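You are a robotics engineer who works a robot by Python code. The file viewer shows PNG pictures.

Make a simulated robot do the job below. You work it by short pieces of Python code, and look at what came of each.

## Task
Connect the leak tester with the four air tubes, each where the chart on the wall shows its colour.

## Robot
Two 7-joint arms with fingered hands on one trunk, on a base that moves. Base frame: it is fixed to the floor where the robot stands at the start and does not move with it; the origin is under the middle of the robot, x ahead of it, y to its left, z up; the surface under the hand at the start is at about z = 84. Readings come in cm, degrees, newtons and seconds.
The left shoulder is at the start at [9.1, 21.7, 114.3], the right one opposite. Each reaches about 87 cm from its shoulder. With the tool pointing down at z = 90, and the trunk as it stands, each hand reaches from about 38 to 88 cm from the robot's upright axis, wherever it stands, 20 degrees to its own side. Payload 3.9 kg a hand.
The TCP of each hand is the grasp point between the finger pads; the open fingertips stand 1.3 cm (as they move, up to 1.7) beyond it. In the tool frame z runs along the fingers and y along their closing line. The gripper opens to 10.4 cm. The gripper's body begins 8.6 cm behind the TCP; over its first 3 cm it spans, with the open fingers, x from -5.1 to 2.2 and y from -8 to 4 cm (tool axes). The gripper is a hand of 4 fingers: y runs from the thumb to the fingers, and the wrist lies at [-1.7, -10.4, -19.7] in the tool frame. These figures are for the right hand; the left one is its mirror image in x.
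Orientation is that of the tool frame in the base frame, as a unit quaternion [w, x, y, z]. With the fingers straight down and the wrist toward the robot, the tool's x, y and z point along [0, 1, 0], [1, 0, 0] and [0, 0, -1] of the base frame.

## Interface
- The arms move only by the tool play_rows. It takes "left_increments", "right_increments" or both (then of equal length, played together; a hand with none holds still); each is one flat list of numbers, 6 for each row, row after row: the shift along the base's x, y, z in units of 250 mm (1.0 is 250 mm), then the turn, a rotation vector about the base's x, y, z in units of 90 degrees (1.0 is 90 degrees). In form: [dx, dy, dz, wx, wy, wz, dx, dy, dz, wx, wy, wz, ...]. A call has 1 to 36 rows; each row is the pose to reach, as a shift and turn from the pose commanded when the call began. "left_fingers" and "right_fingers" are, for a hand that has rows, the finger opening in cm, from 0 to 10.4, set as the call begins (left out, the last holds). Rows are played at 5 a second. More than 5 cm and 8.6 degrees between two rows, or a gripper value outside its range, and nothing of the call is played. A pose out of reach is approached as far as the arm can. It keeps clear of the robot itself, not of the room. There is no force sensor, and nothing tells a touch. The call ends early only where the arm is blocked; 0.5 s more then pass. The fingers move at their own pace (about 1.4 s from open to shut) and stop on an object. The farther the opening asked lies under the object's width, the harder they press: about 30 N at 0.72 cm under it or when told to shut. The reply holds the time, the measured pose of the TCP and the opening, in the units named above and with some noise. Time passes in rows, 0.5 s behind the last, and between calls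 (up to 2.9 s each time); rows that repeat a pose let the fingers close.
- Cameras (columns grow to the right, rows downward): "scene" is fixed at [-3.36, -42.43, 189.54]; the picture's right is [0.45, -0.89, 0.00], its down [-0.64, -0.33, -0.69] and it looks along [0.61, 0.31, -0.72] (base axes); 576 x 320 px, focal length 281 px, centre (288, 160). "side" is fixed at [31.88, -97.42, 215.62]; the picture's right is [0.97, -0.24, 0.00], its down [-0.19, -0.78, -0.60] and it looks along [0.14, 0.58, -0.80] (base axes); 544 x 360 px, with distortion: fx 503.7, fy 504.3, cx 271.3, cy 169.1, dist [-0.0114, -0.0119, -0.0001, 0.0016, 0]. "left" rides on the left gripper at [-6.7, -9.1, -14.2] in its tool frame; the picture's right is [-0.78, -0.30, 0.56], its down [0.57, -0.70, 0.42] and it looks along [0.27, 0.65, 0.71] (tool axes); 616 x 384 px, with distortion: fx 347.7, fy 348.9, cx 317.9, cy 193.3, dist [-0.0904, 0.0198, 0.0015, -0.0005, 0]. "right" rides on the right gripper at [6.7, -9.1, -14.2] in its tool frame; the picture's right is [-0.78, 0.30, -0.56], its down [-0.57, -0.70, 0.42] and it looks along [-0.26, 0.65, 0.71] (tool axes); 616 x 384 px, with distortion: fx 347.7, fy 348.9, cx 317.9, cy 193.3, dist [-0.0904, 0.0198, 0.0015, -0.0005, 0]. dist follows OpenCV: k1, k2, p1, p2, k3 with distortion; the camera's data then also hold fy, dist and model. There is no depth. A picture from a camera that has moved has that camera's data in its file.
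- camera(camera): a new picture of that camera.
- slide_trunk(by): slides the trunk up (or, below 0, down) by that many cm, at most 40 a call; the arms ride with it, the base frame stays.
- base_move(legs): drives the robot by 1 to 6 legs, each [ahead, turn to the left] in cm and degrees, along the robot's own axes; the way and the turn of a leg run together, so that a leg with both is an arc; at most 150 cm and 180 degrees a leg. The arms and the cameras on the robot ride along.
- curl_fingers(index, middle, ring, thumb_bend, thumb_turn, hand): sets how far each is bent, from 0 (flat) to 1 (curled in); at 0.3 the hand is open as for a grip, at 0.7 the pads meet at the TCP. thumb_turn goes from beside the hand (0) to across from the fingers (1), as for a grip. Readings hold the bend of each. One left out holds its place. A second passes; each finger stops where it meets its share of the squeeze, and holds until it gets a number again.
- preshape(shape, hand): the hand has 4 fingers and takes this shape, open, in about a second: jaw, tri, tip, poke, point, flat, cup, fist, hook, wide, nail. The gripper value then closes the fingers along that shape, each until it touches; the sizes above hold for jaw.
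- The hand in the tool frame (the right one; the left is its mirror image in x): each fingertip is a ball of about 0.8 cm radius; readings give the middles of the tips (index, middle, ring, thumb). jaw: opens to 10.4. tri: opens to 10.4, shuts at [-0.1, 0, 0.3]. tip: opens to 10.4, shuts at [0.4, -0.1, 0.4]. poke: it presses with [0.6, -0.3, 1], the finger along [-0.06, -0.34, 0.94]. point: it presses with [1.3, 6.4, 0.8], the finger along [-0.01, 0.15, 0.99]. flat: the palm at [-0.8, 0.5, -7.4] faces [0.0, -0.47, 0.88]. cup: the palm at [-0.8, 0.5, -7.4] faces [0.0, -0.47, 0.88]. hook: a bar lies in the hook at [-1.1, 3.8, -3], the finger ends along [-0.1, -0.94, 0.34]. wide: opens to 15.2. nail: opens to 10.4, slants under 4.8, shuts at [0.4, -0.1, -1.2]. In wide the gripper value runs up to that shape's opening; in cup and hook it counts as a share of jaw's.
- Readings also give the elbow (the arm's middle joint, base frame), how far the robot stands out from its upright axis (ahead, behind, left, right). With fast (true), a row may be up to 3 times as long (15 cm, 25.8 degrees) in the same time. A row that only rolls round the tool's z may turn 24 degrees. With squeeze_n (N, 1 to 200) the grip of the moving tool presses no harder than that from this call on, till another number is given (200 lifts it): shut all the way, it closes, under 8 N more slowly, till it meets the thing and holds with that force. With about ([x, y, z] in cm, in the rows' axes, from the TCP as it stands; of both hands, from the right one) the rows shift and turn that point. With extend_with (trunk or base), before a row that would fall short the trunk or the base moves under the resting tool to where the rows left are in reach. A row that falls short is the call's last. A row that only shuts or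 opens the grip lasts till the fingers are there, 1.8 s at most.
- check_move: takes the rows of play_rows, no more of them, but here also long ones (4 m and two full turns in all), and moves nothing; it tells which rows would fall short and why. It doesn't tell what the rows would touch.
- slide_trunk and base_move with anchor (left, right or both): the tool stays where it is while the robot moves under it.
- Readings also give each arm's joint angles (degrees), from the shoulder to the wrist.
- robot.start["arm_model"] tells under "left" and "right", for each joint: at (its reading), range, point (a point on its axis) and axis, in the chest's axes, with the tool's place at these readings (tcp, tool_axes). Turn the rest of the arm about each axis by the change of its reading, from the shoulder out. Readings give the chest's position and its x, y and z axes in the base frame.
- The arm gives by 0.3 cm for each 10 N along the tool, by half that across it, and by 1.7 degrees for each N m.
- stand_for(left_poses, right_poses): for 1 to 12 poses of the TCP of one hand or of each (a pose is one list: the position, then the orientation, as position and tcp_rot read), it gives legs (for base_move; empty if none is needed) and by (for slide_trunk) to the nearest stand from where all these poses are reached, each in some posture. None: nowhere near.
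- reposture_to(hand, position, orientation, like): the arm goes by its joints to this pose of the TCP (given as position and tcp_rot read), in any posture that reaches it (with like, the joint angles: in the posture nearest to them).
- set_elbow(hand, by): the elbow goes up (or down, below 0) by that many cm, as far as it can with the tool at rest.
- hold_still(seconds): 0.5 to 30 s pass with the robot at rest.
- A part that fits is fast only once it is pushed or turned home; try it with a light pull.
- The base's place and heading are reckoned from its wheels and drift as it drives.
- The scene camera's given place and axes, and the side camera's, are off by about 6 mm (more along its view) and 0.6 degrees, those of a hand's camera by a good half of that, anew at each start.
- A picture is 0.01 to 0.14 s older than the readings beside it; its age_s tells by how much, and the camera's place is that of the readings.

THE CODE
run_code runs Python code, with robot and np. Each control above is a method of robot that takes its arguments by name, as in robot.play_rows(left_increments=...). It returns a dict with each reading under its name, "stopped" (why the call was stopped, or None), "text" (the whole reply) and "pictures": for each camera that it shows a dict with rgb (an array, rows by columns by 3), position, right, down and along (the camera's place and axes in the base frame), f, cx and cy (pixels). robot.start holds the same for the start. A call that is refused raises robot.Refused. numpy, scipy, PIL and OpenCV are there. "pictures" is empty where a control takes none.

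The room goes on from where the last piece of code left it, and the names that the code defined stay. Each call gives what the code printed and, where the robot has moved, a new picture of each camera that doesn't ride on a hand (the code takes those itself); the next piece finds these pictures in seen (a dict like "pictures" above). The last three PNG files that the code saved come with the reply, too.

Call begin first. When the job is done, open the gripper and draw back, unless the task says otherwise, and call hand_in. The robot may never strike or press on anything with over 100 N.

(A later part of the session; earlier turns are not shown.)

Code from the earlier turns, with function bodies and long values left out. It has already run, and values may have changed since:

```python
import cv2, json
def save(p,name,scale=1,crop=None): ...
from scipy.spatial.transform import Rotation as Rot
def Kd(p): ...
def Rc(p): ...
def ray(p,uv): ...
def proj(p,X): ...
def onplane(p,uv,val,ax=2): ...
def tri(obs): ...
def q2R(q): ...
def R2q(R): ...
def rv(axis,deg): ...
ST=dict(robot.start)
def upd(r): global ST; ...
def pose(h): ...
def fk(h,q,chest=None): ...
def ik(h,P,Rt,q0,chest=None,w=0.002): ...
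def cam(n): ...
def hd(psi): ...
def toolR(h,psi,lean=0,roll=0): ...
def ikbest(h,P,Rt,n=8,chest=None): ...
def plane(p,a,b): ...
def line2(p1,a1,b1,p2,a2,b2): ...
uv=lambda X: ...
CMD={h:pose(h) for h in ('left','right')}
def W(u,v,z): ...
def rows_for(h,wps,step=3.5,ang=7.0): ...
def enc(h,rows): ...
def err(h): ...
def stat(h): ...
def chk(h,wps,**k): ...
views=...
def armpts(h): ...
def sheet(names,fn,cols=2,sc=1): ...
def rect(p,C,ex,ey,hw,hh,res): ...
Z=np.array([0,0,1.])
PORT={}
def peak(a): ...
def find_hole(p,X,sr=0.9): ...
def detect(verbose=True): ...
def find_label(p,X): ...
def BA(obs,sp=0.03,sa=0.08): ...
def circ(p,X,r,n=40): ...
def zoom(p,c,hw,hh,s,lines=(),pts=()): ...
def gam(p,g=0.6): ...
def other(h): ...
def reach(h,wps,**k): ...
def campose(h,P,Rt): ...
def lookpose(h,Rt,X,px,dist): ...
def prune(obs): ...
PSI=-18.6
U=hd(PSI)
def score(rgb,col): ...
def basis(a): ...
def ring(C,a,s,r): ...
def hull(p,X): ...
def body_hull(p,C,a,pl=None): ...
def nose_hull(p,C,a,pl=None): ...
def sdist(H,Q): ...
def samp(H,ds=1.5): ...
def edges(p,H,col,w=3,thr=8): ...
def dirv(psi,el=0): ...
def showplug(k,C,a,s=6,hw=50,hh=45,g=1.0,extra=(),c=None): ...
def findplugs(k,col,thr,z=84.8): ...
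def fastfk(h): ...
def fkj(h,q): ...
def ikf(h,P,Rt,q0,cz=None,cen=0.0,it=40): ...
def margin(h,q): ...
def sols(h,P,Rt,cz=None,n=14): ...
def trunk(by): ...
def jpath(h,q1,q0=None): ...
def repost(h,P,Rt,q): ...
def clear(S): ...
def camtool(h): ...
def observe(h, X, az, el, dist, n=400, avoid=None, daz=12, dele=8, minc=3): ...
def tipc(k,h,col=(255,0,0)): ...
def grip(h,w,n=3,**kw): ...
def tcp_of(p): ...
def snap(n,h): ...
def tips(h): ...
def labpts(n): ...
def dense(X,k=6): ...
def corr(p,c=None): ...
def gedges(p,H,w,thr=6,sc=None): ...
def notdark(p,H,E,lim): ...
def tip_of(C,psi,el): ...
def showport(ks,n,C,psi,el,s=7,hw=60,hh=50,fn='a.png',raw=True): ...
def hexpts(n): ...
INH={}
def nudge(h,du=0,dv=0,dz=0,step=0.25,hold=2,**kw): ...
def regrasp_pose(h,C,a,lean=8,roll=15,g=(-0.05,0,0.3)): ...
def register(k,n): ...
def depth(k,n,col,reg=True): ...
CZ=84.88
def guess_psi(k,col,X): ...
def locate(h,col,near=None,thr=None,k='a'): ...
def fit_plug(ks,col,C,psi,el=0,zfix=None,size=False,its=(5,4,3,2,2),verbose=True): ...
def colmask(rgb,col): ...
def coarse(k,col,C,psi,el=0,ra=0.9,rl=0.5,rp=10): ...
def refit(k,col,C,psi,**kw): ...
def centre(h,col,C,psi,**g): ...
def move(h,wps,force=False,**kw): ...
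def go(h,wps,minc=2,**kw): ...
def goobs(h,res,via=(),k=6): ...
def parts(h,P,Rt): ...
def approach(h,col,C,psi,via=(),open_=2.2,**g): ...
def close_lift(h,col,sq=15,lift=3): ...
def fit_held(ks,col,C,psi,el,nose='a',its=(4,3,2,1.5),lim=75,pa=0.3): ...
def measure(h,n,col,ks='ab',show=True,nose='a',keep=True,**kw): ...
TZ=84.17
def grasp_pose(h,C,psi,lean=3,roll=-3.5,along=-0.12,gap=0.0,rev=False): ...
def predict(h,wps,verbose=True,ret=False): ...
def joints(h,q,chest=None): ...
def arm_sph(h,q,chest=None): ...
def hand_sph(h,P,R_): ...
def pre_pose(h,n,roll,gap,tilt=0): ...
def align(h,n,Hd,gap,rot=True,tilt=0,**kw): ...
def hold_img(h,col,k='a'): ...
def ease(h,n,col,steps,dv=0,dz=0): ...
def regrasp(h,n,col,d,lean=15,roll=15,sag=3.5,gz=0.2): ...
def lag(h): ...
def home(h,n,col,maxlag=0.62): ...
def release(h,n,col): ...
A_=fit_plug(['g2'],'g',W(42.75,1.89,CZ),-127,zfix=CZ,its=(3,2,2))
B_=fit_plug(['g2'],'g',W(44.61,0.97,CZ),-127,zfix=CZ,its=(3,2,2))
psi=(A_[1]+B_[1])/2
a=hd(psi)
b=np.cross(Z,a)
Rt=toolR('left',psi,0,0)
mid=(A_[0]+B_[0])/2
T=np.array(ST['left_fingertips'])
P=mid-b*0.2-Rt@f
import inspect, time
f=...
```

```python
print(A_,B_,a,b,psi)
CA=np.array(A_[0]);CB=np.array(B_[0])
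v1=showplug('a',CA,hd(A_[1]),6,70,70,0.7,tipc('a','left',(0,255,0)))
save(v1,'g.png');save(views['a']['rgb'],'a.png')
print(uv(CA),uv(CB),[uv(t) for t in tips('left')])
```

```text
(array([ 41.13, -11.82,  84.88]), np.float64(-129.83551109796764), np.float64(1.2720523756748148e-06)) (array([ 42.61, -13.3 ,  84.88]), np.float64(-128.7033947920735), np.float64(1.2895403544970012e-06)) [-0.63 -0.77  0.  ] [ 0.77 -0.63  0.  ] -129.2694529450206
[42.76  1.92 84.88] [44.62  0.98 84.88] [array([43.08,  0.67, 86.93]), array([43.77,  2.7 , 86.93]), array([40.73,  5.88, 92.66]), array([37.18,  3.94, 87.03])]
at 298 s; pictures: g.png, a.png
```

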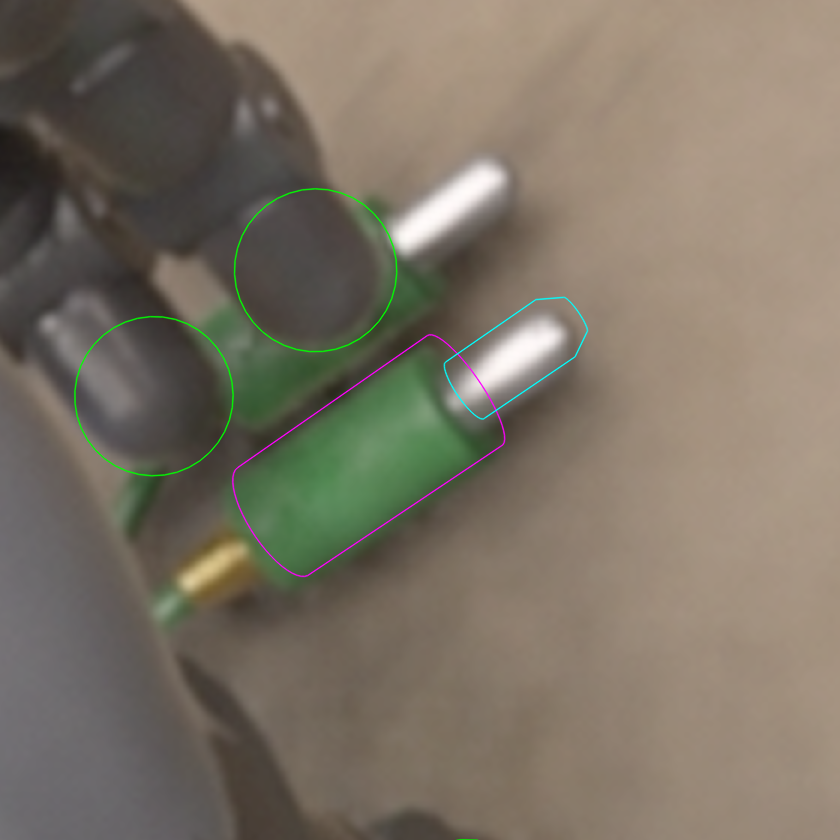

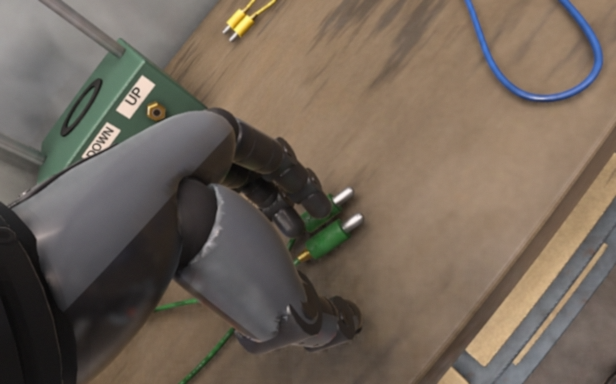

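```python
h='left'
move(h,[(P,Rt)],step=0.3,hold=1)
move(h,[(P+b*0.3-Z*0.2,Rt),(P+b*0.7-Z*0.45,Rt)],step=0.15,hold=1)
snap('a',h)
save(showplug('a',CA,hd(A_[1]),6,70,70,0.7,tipc('a','left',(0,255,0))),'g.png');print(ST['left_fingertips'],tips(h))
```

```text
left uvz [40.41  2.71 86.36] err uvz [-0.03  0.09  0.12] rot [-0.08  0.08 -0.16] w 4.76 q [96, 39, -93, 117, -126, 54, -105] elb [ 27.  38. 121.] chestz 114.06
left uvz [40.91  2.5  85.8 ] err uvz [-0.18  0.12  0.02] rot [ 0.08 -0.24 -0.16] w 4.97 q [95, 38, -93, 116, -126, 54, -105] elb [ 27.  38. 121.] chestz 114.06
[[-1.02, 3.3, 0.36], [1.13, 3.21, 0.42], [3.02, -0.76, -5.35], [-0.09, -3.39, 0.28]] [[ 41.54 -13.6   85.5 ]
 [ 42.84 -11.88  85.44]
 [ 40.95  -7.91  91.21]
 [ 36.96  -8.64  85.58]]
at 301 s; pictures: scene, side, g.png
```

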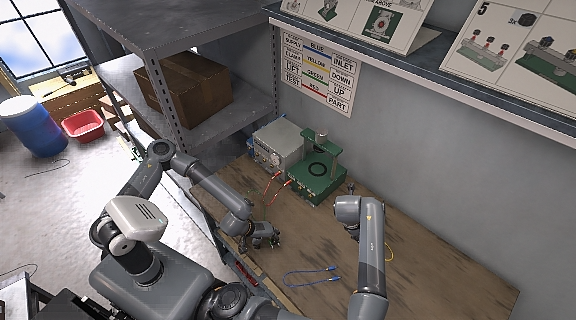

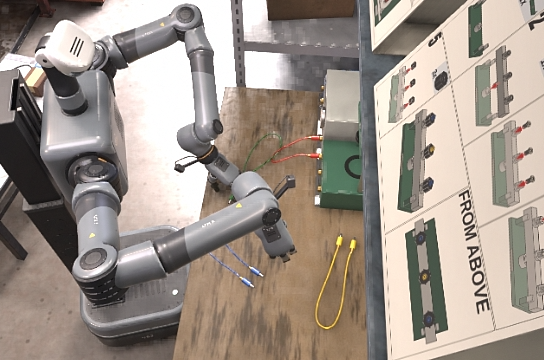

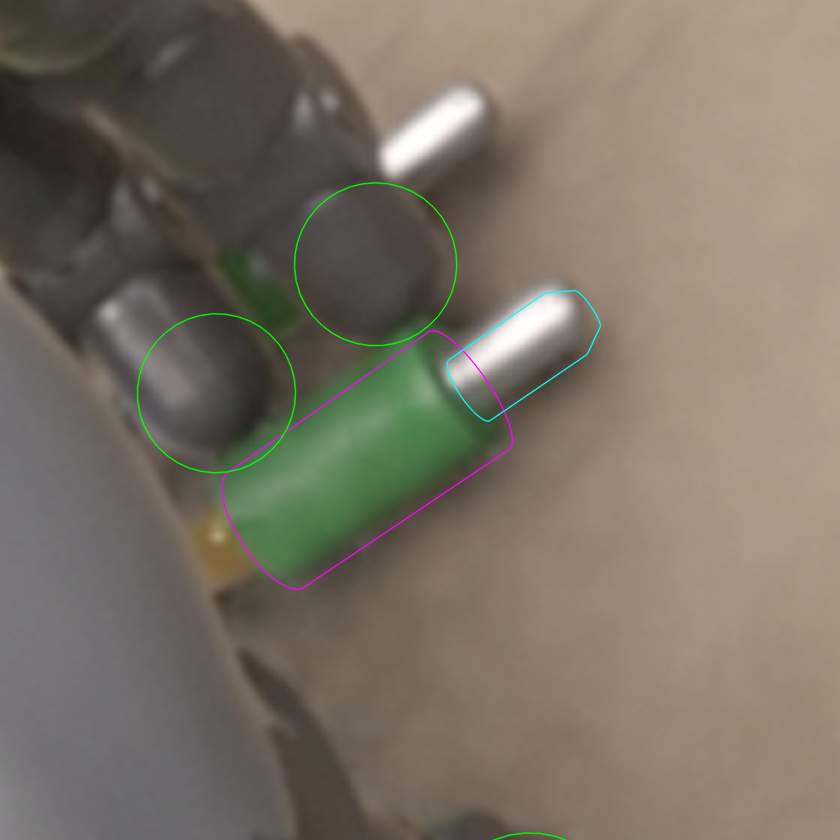

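```python
move(h,[(P+b*1.2-Z*0.7,Rt),(P+b*3.1-Z*0.75,Rt)],step=0.25,hold=1)
move(h,[(P+b*2.8-Z*0.6,Rt),(P+b*2.6+Z*2.0,Rt)],step=0.6)
move(h,[(P+b*1.6+Z*2.5-a*2.8,Rt)],step=1.5,hold=2)
snap('a',h)
save(showplug('a',CA,hd(A_[1]),6,70,70,0.7,tipc('a','left',(0,255,0))),'g.png');save(views['a']['rgb'],'a.png')
print([uv(x) for x in findplugs('a','g',15,CZ)])
```

```text
left uvz [43.19  1.57 85.45] err uvz [-0.15  0.04 -0.03] rot [ 0.08 -0.08 -0.16] w 4.99 q [95, 35, -93, 110, -124, 52, -108] elb [ 27.  37. 120.] chestz 114.06
left uvz [42.73  1.68 88.37] err uvz [-0.14 -0.03  0.14] rot [ 0.08 -0.24 -0.16] w 4.99 q [97, 38, -91, 112, -120, 54, -109] elb [ 27.  38. 122.] chestz 114.06
left uvz [42.7   4.64 88.68] err uvz [-0.22 -0.04 -0.05] rot [ 0.    0.   -0.16] w 4.99 q [97, 44, -92, 115, -119, 51, -112] elb [ 25.  40. 123.] chestz 114.06
a g [137.58  98.99] 4896 [102.45   9.88  84.88]
a g [349.06 178.64] 631 [48.32 -0.08 84.88]
a g [381.52 240.99] 917 [43.03  1.93 84.88]
[array([102.45,   9.88,  84.88]), array([48.32, -0.08, 84.88]), array([43.03,  1.93, 84.88])]
at 306 s; pictures: scene, side, g.png, a.png
```

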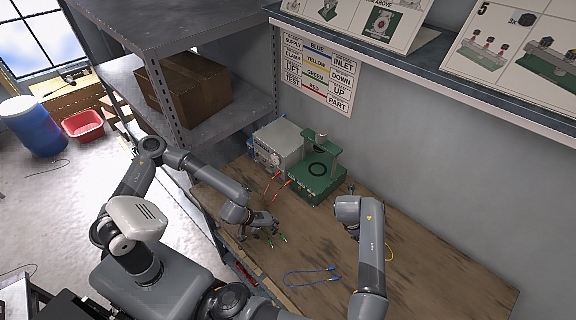

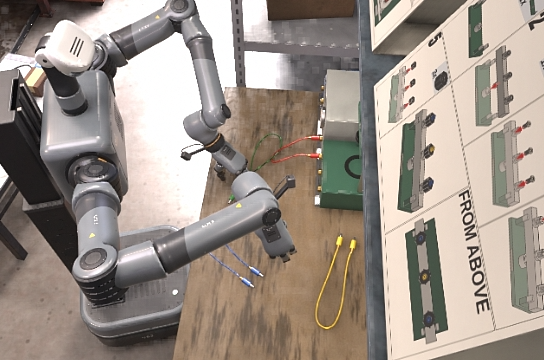

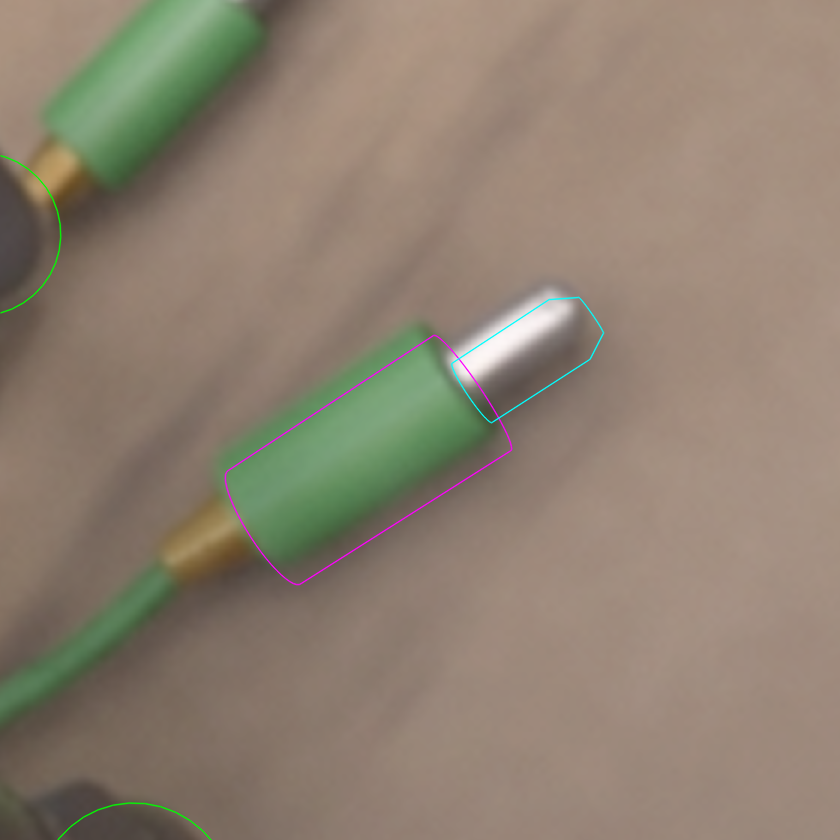

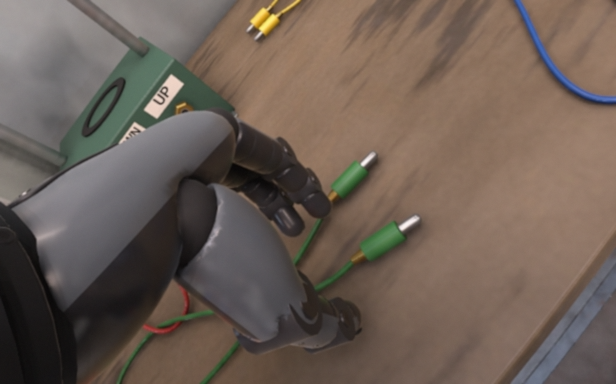

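```python
CA,pA=locate(h,'g',near=W(43,1.9,CZ));CB,pB=locate(h,'g',near=W(48.3,0,CZ))
print(uv(CA),pA,uv(CB),pB)
Pg,Rg=grasp_pose(h,CA,pA,lean=2,roll=-3,gap=-0.1);parts(h,Pg,Rg)
assert abs(pA+129)<8 and np.linalg.norm(CA-W(43,1.9,CZ))<1
CA,pA=approach(h,'g',CA,pA,lean=2,roll=-3,gap=-0.1)
```

```text
a g [137.49  98.76] 4903 [102.6    9.87  84.88]
a g [348.96 178.65] 636 [48.33 -0.08 84.88]
a g [381.5  240.99] 917 [43.03  1.93 84.88]
g uvz [43.02  1.92 84.88] psi -129.6 el -0.0 n [67] med 0.19
a g [138.06  99.23] 5098 [102.11   9.83  84.88]
a g [348.93 178.63] 638 [48.33 -0.08 84.88]
a g [381.54 240.99] 919 [43.03  1.93 84.88]
g uvz [48.31 -0.07 84.88] psi -117.2 el -0.0 n [57] med 0.21
[43.02  1.92 84.88] -129.5549475942993 [48.31 -0.07 84.88] -117.23559989457524
q [  93.   37.  -93.  112. -129.   50. -105.] e 0.00 arm (8.4, 'rack', [27.0, 38.0, 120.0]) upper hand (6.0, 'table', [47.0, 4.0, 92.0])
left clear (3.2, 'table', [44.0, 4.0, 89.0]) other arm 26.5 ikerr 0.0 q [  94.   43.  -92.  113. -124.   48. -111.]
left uvz [43.89  4.43 87.62] err uvz [-0.16  0.04  0.08] rot [ 0.13 -0.12  0.33] w 2.09 q [94, 44, -92, 115, -125, 48, -110] elb [ 25.  41. 121.] chestz 114.06
g uvz [42.96  1.91 84.88] psi -129.7 el -0.0 n [73] med 0.2
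left uvz [42.99  1.81 85.45] err uvz [-0.08  0.12  0.11] rot [ 0.39 -0.06 -0.02] w 2.37 q [93, 38, -92, 113, -130, 51, -105] elb [ 27.  38. 119.] chestz 114.06
in tool (array([ 0.12, -0.26,  0.42]), array([-1.  ,  0.  ,  0.03])) tips z [84.99 84.96 85.06] [[-0.81, 1.83, 0.45], [1.1, 1.92, 0.42], [2.95, -0.71, -5.39], [0.05, -2.06, 0.14]]
at 310 s; pictures: scene, side, g.png
```

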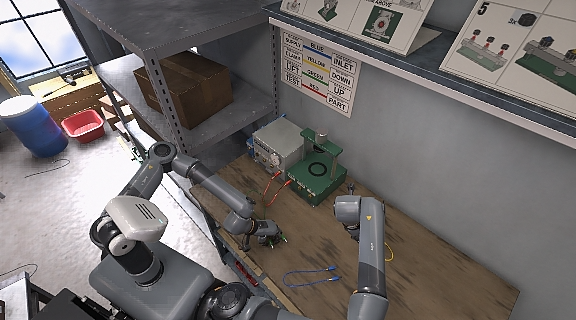

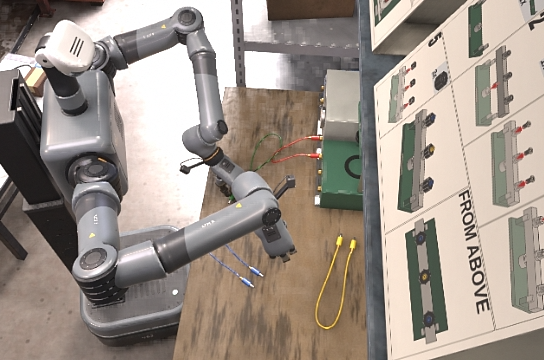

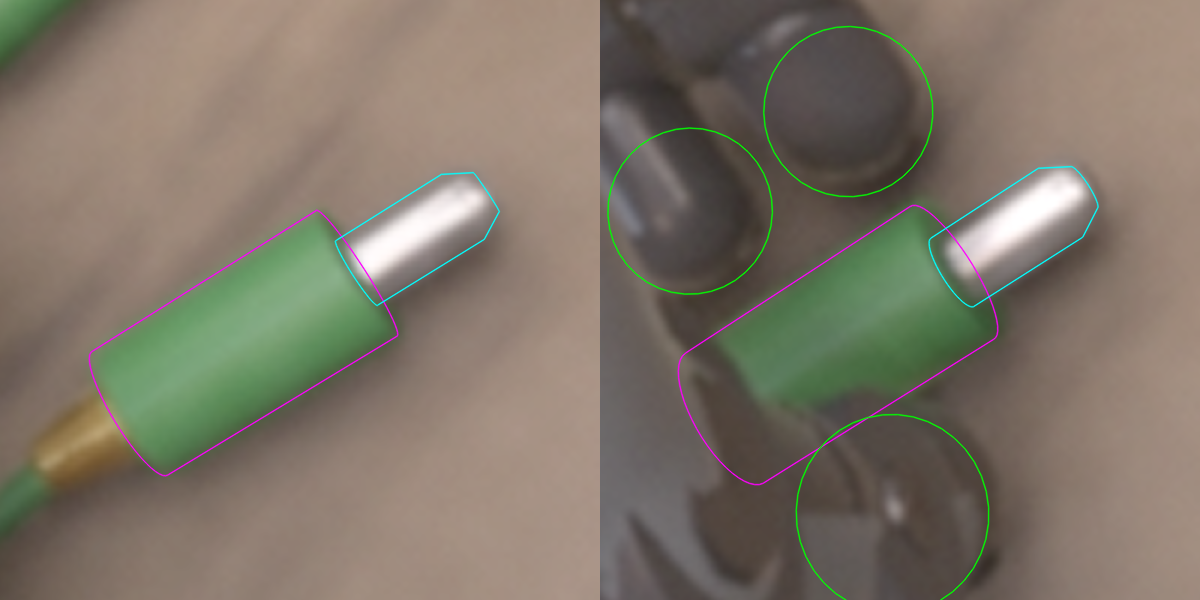

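```python
nudge(h,0,0,-0.05);close_lift(h,'g',sq=10,lift=2.5)
```

```text
left uvz [43.04  1.72 85.4 ] err uvz [-0.03  0.03  0.11] rot [ 0.39 -0.06 -0.02] w 2.17 q [93, 38, -92, 113, -130, 51, -105] elb [ 27.  38. 119.] chestz 114.06
left uvz [43.05  1.73 85.39] err uvz [-0.02  0.04  0.1 ] rot [ 0.39 -0.06 -0.02] w 0.65 q [93, 38, -92, 113, -130, 51, -105] elb [ 27.  38. 119.] chestz 114.06
[[-0.84, 1.27, 0.4], [1.13, 1.16, 0.45], [3.0, -0.6, -6.37], [0.01, -1.24, 0.33]] [0.66, 0.67, 1.0, 0.68, 1.0]
left uvz [42.89  1.78 85.76] err uvz [-0.18  0.1  -0.03] rot [ 0.39 -0.06 -0.02] w 0.7 q [93, 38, -92, 113, -129, 51, -105] elb [ 27.  38. 120.] chestz 114.06
[[-0.84, 1.27, 0.4], [1.13, 1.16, 0.45], [3.0, -0.48, -6.39], [0.01, -1.24, 0.33]]
left uvz [42.89  1.58 87.74] err uvz [-0.18 -0.11 -0.05] rot [ 0.39 -0.06 -0.02] w 0.7 q [95, 40, -91, 114, -126, 52, -106] elb [ 27.  38. 121.] chestz 114.06
[[-0.84, 1.27, 0.4], [1.13, 1.16, 0.45], [3.0, -0.48, -6.39], [0.01, -1.24, 0.33]]
at 316 s; pictures: scene, side, h.png
```

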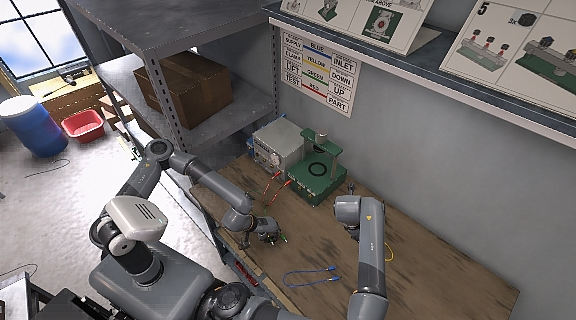

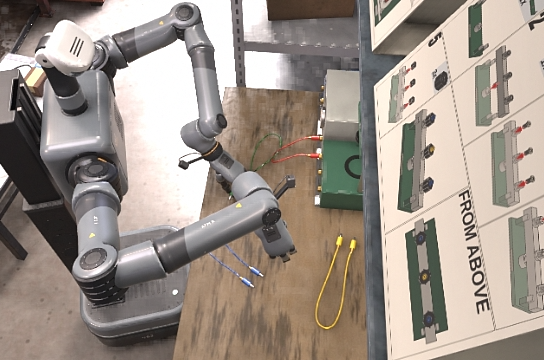

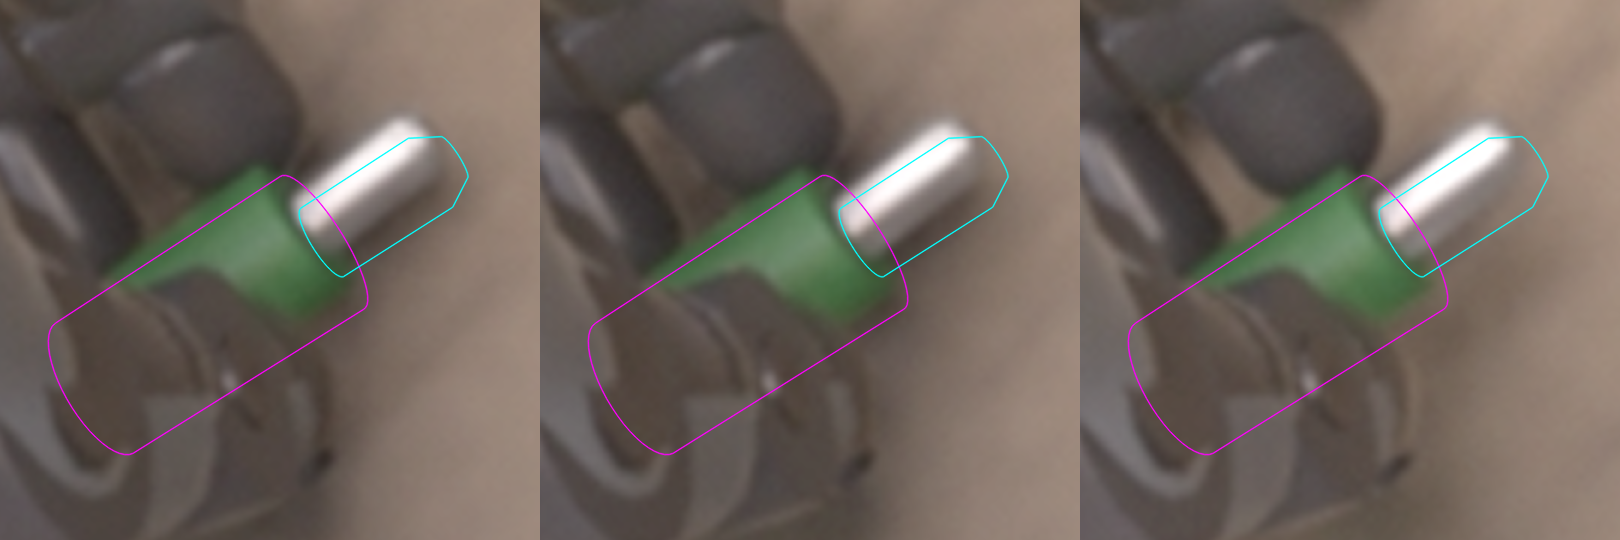

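```python
INH[h]=(np.array([0.2,0.0,0.43]),INH[h][1])
Pp,Rp=pre_pose(h,'LIFT',15,2.7,3);print(uv(Pp));parts(h,Pp,Rp)
snap('b','right');save(views['b']['rgb'],'b.png')
p=seen['side'];save(cv2.resize(p['rgb'][90:260,180:380],None,fx=5,fy=5,interpolation=cv2.INTER_CUBIC),'a.png')
```

```text
[63.4  29.89 89.37]
q [  89.   29.  -84.   46. -103.   85.  -72.] e 0.00 arm (4.9, 'gauge', [61.0, 26.0, 106.0]) upper hand (3.5, 'tester', [69.0, 25.0, 106.0])
at 316 s; pictures: b.png, a.png
```

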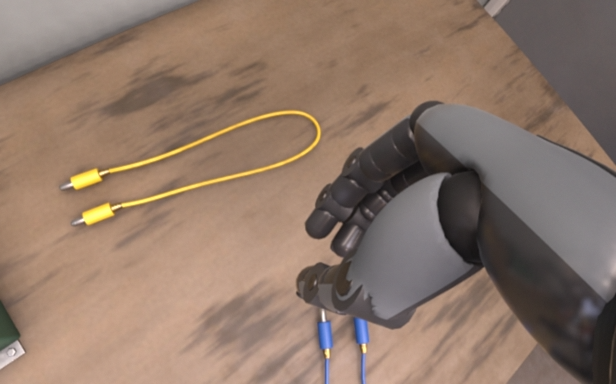

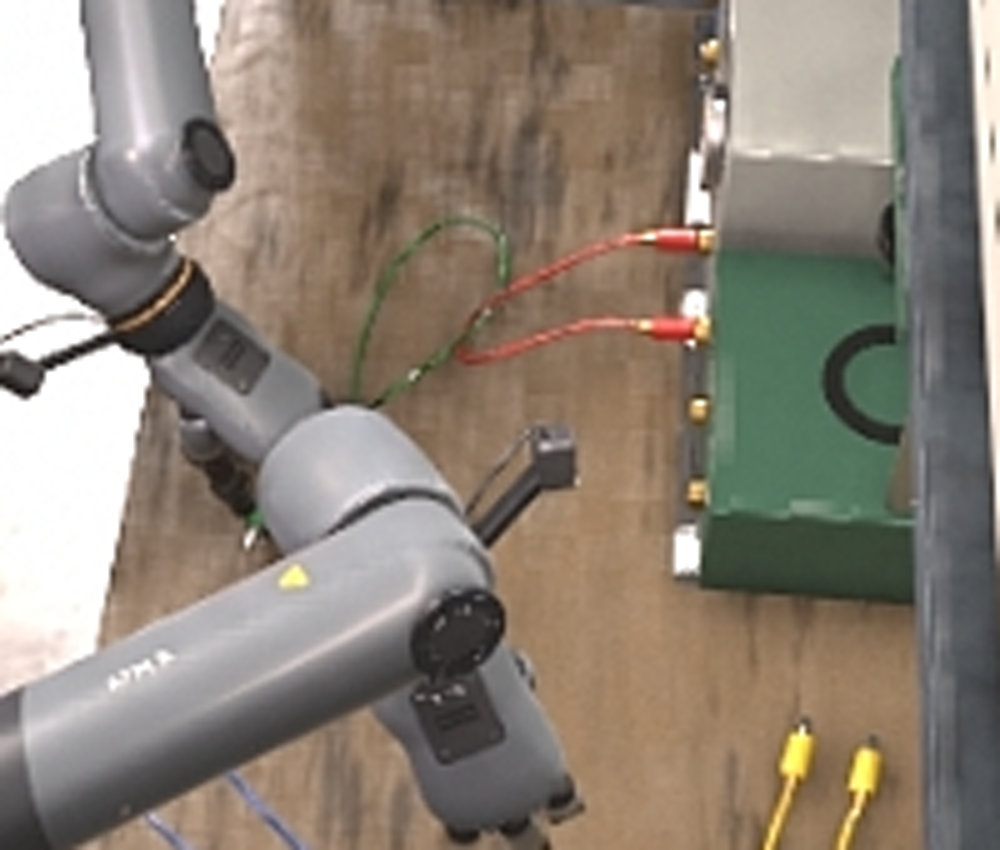

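```python
from scipy.spatial.transform import Slerp
def rint(R0,R1,t): return Slerp([0,1],Rot.from_matrix([R0,R1]))([t])[0].as_matrix()
R0=CMD[h][1]
wp=[(W(44,3,90.5),R0),(W(48,9,93),rint(R0,Rp,0.3)),(W(52,18,94.5),rint(R0,Rp,0.62))]
go(h,wp,step=1.2,ang=4,hold=2)
v1=hold_img(h,'g');save(v1,'h.png');save(views['a']['rgb'],'a.png');print(ST['left_fingertips'])
def sideview(fn='s.png',box=(90,260,180,380),s=5):
    r=robot.camera(camera='side');p=r['pictures']['side'];save(cv2.resize(p['rgb'][box[0]:box[1],box[2]:box[3]],None,fx=s,fy=s,interpolation=cv2.INTER_CUBIC),fn)
sideview()
```

```text
left clear (3.8, 'table', [44.0, 2.0, 90.0]) other arm 24.0 ikerr 0.0 q [  97.   48.  -86.   97. -107.   78.  -76.]
left uvz [51.95 17.96 94.53] err uvz [-0.05 -0.04  0.03] rot [-0.15 -0.05  0.08] w 0.7 q [97, 50, -87, 98, -107, 78, -75] elb [ 23.  42. 123.] chestz 113.87
[[-0.82, 1.15, 0.38], [1.11, 1.11, 0.45], [3.06, -0.41, -6.33], [0.01, -1.24, 0.33]]
at 321 s; pictures: scene, side, h.png, a.png, s.png
```

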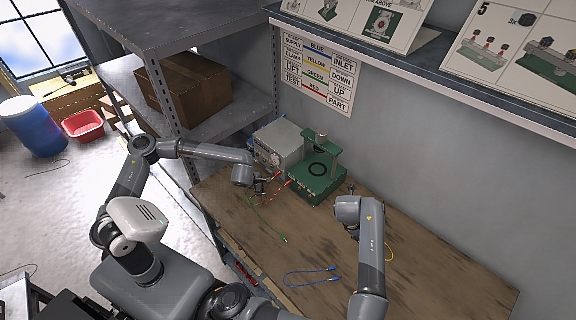

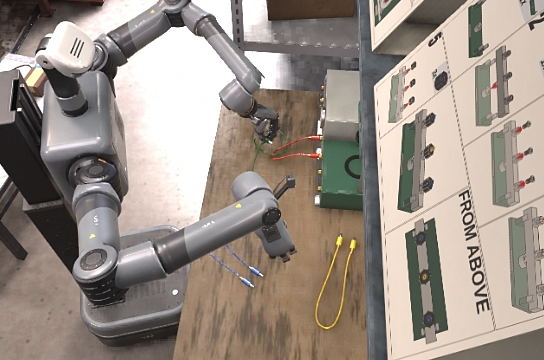

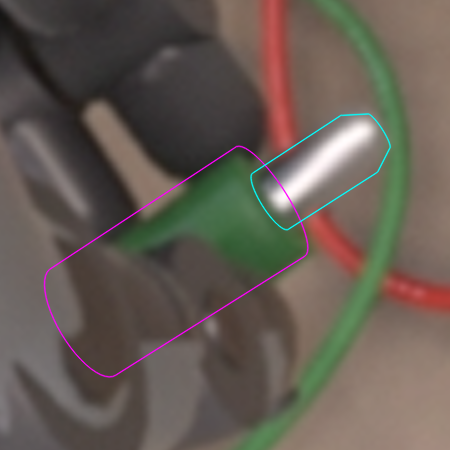

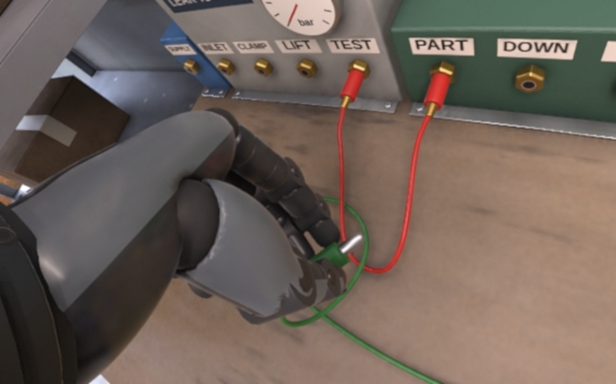

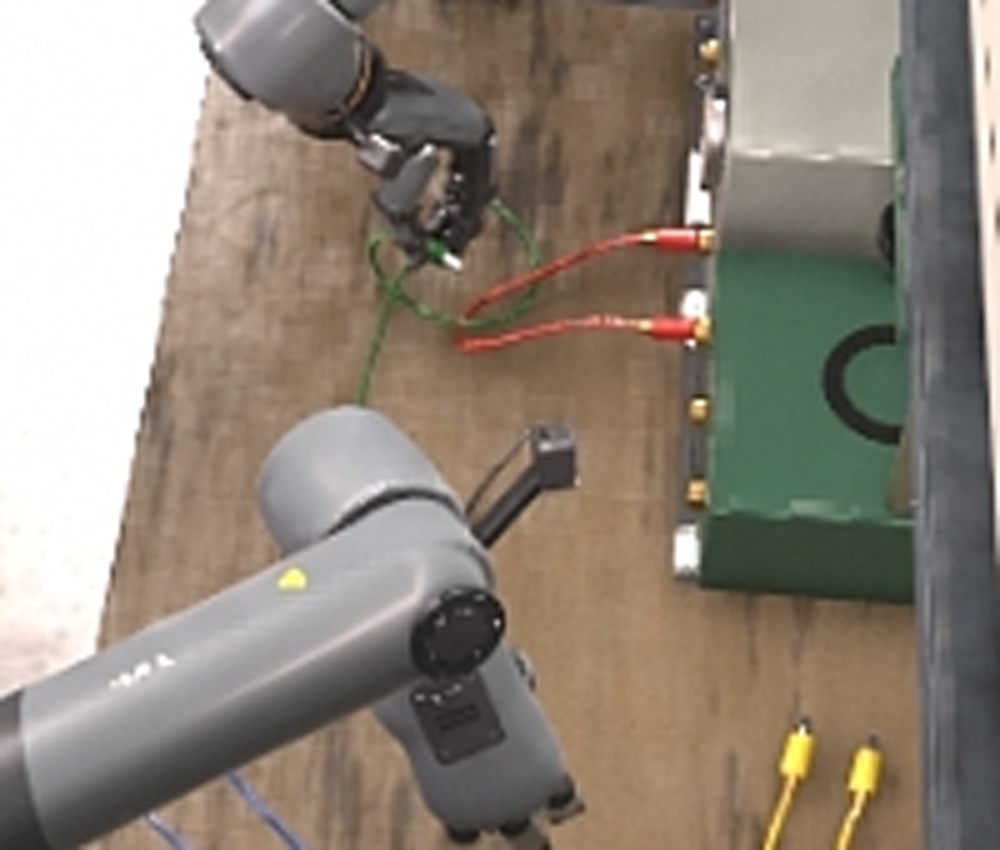

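```python
wp=[(W(56,27,94),rint(R0,Rp,0.9)),(W(60,30,92),Rp),(Pp,Rp)]
go(h,wp,step=1.2,ang=4,hold=2)
v1=hold_img(h,'g');save(v1,'h.png');save(views['a']['rgb'],'a.png');print(ST['left_fingertips'])
sideview()
res=observe('right',PORT['LIFT']-U*1.0,-100,22,25,n=2500)
```

```text
left clear (3.5, 'tester', [69.0, 25.0, 106.0]) other arm 28.9 ikerr 0.0 q [ 90.  30. -88.  46. -99.  84. -72.]
left uvz [63.26 29.82 89.37] err uvz [-0.14 -0.07 -0.  ] rot [ 0.4  -0.07  0.05] w 0.72 q [90, 32, -88, 48, -100, 84, -71] elb [ 28.  36. 117.] chestz 113.87
[[-0.82, 1.15, 0.38], [1.07, 1.1, 0.34], [3.06, -0.41, -6.33], [-0.01, -1.34, 0.28]]
obs cost -1.4 [56. 25. 93.] [ 65.  54. -79.  91. -50.  26. -17.] az -106 el 22 d 25 [103. 241.]
obs cost -1.3 [56. 22. 94.] [ 57.  57. -74.  90. -34.  33. -61.] az -97 el 23 d 26 [111. 163.]
obs cost -1.3 [58. 23. 92.] [ 64.  53. -77.  83. -44.  41. -29.] az -94 el 21 d 24 [125. 270.]
at 325 s; pictures: scene, side, h.png, a.png, s.png
```

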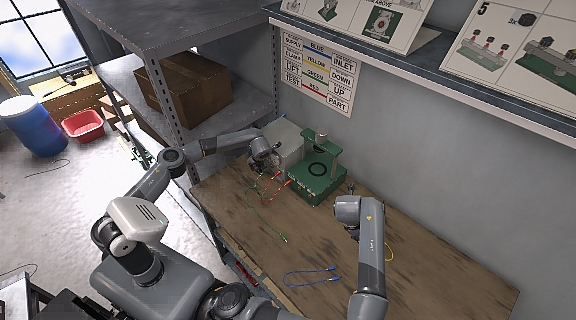

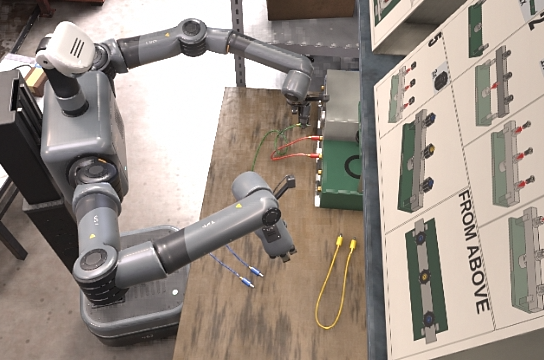

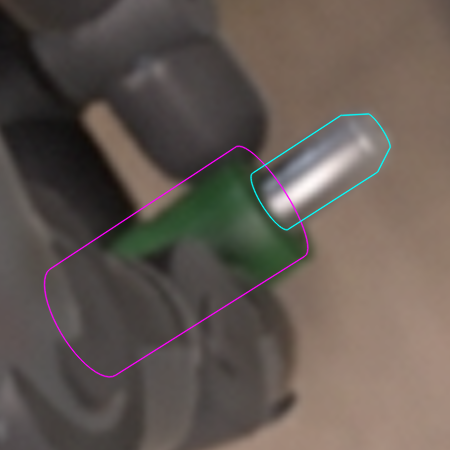

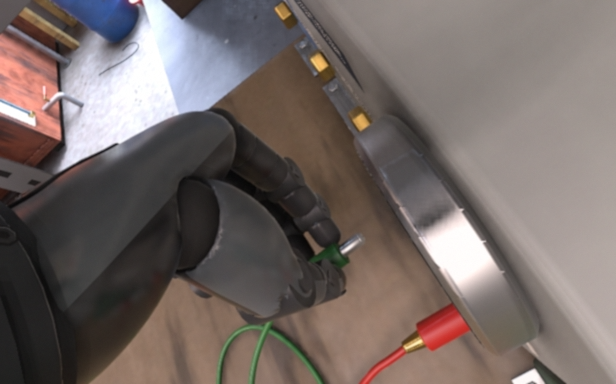

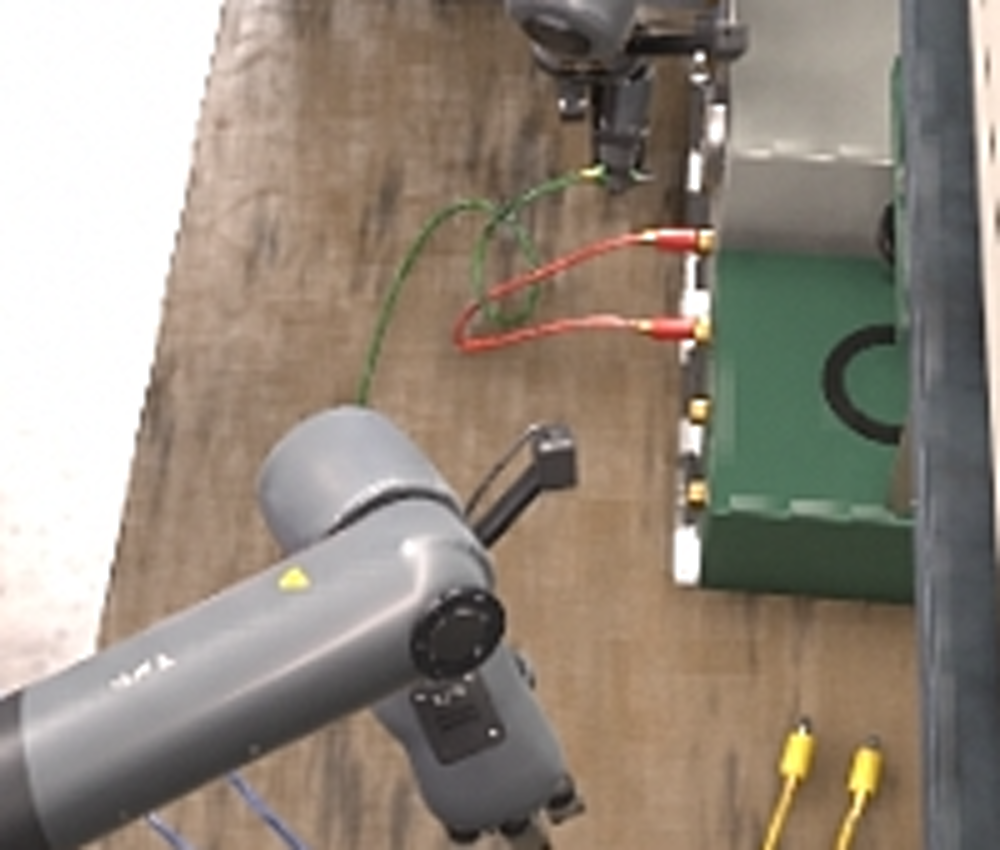

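```python
nudge(h,-2.2,step=0.8)
av=[(W(58,26,90),6),(W(55,20,86),4),(W(48,10,86),3)]
res=observe('right',PORT['LIFT']-U*1.5,-100,22,26,n=3000,avoid=av)
goobs('right',res)
snap('a',h);snap('b','right');sheet(['a','b'],'sheet.png')
```

```text
left uvz [61.11 29.89 89.37] err uvz [-0.1  0.  -0. ] rot [ 0.12  0.23 -0.  ] w 0.72 q [90, 37, -88, 57, -100, 85, -67] elb [ 27.  38. 118.] chestz 113.87
obs cost -0.5 [58. 17. 99.] [ 65.  60. -73.  82. -26.  58. -21.] az -89 el 22 d 31 [ 94. 256.]
obs cost -0.2 [56. 17. 97.] [ 66.  65. -77.  91. -40.  47. -48.] az -92 el 30 d 30 [ 94. 190.]
obs cost 0.2 [60. 19. 98.] [ 71.  58. -75.  80. -40.  54.  -5.] az -89 el 28 d 31 [171. 263.]
right clear (6.4, 'fix', [67.0, 0.0, 101.0]) other arm 5.5 ikerr 0.0 q [ 66.  60. -74.  82. -25.  58. -22.]
right uvz [58.33 17.32 99.28] err uvz [ 0.06  0.02 -0.02] rot [-0.05 -0.16 -0.21] w 1.59 q [66, 58, -74, 81, -26, 58, -21] elb [ 42. -29. 112.] chestz 114.01
at 330 s; pictures: scene, side, sheet.png
```

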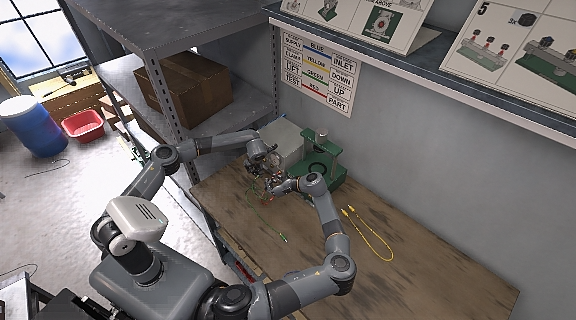

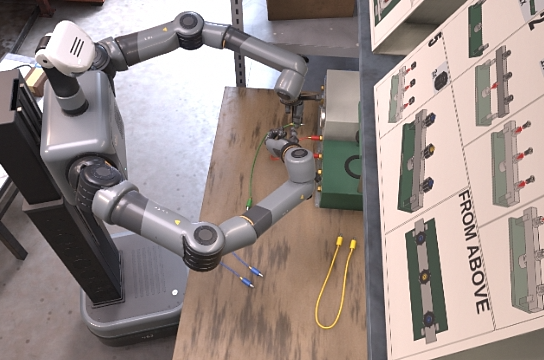

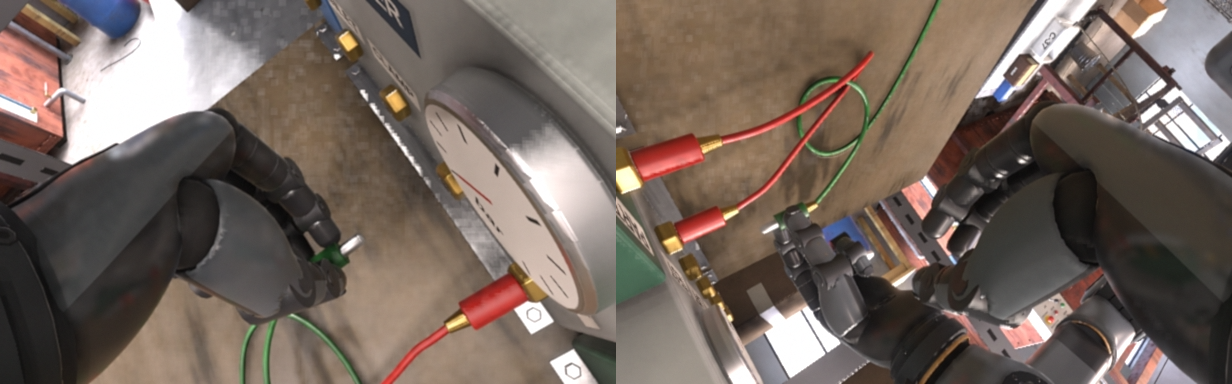

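```python
n='LIFT';col='g'
Hd=measure(h,n,col,nose='ab',its=(5,4,3,2,1.5),pa=0.1,keep=False)
```

```text
reg a LIFT graz 11 px [-1.54 -0.79] off uvz [ 0.04 -0.07 -0.02] n [46, 28] med 0.27
reg b LIFT graz 4 px [-2.11  2.85] off uvz [-0.21 -0.04 -0.12] n [51] med 0.42
held uvz [60.89 29.73 88.7 ] yaw 2.9 el 0.9 n [(18, 26), (25, 24)] med 0.32
TIP-PORT [-5.05  0.08 -0.33] in tool [0.33 0.02 0.7 ] [-1.    0.06  0.05] tcp(cam)-cmd [-0.07  0.07  0.06]
at 330 s; pictures: a.png
```

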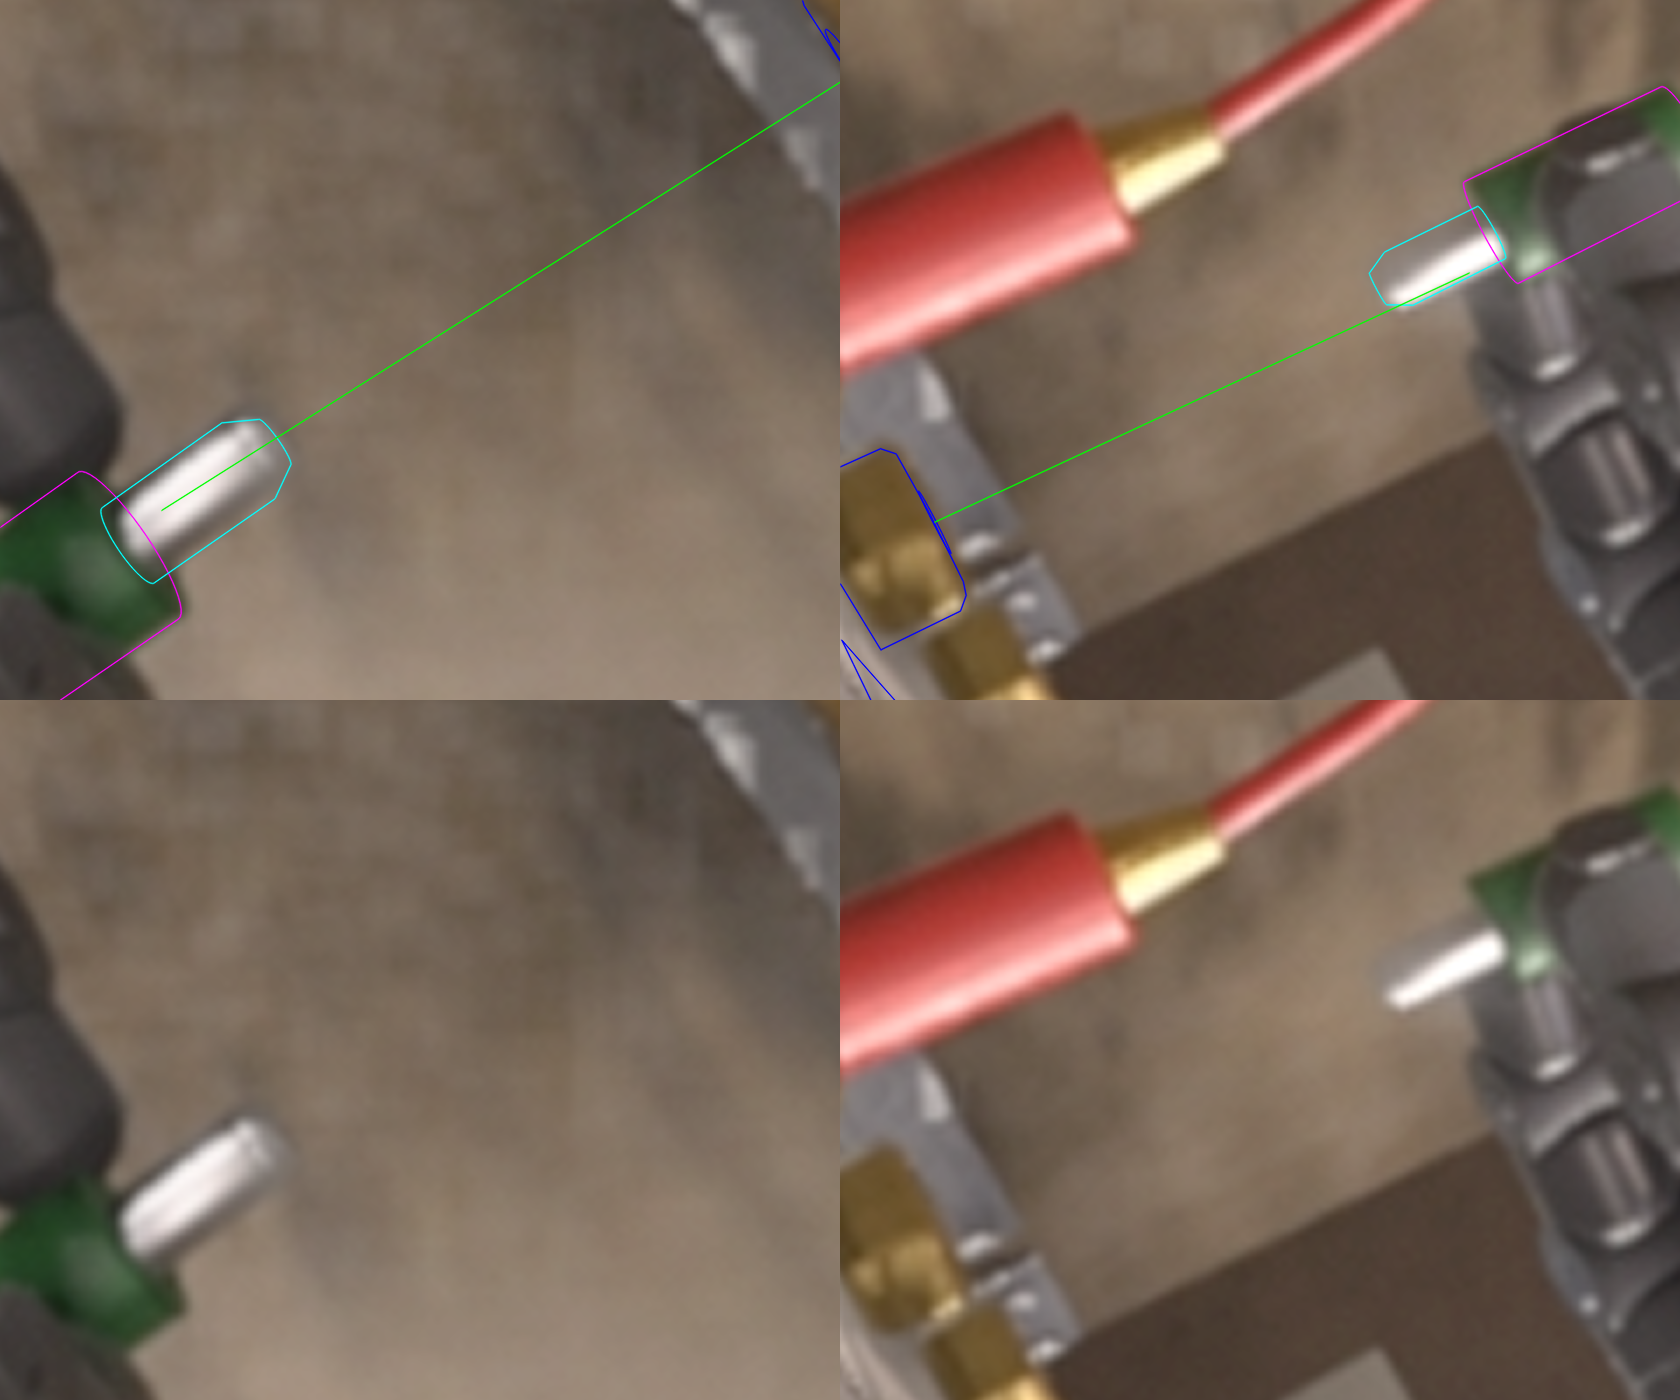

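```python
def align(h,n,Hd,gap,rot=True,tilt=0,**kw):
    T=tip_of(*Hd);e=uv(T-PORT[n])
    if abs(e[1])>1 or abs(e[2])>1 or not -6.5<e[0]<1.6 or abs(Hd[1]-PSI)>10 or abs(Hd[2])>11: raise RuntimeError('implausible plug pose')
    D=Rot.align_vectors([dirv(PSI,tilt)],[dirv(*Hd[1:])])[0].as_matrix() if rot else np.eye(3)
    P0,R0=CMD[h];Pt=measure.P;newP=PORT[n]-U*gap+D@(Pt-T)
    return move(h,[(P0+newP-Pt,D@R0)],step=0.5,ang=2,hold=3,**kw)
INH[h]=(np.array([0.33,0.02,0.7]),np.array([-1,0.06,0.05])/np.linalg.norm([-1,0.06,0.05]))
align(h,n,Hd,4.9,tilt=2)
Hd=measure(h,n,col,nose='ab',its=(4,3,2,1.5),pa=0.1,show=False);showport('ab',n,*Hd,s=5,hw=88,hh=70)
```

```text
left uvz [61.12 29.97 89.73] err uvz [-0.22  0.05  0.07] rot [ 0.16 -0.05  0.23] w 0.72 q [90, 38, -88, 59, -100, 83, -68] elb [ 27.  39. 119.] chestz 114.01
reg a LIFT graz 12 px [-0.86 -1.02] off uvz [ 0.   -0.07 -0.02] n [52, 54] med 0.32
reg b LIFT graz 4 px [-1.83  3.12] off uvz [-0.2  -0.05 -0.14] n [49] med 0.35
held uvz [60.96 29.75 88.98] yaw 2.7 el 1.5 n [(18, 19), (27, 22)] med 0.26
TIP-PORT [-4.98  0.11 -0.04] in tool [0.34 0.03 0.74] [-0.99  0.1   0.05] tcp(cam)-cmd [-0.11  0.04  0.09]
at 331 s; pictures: scene, side, a.png
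```

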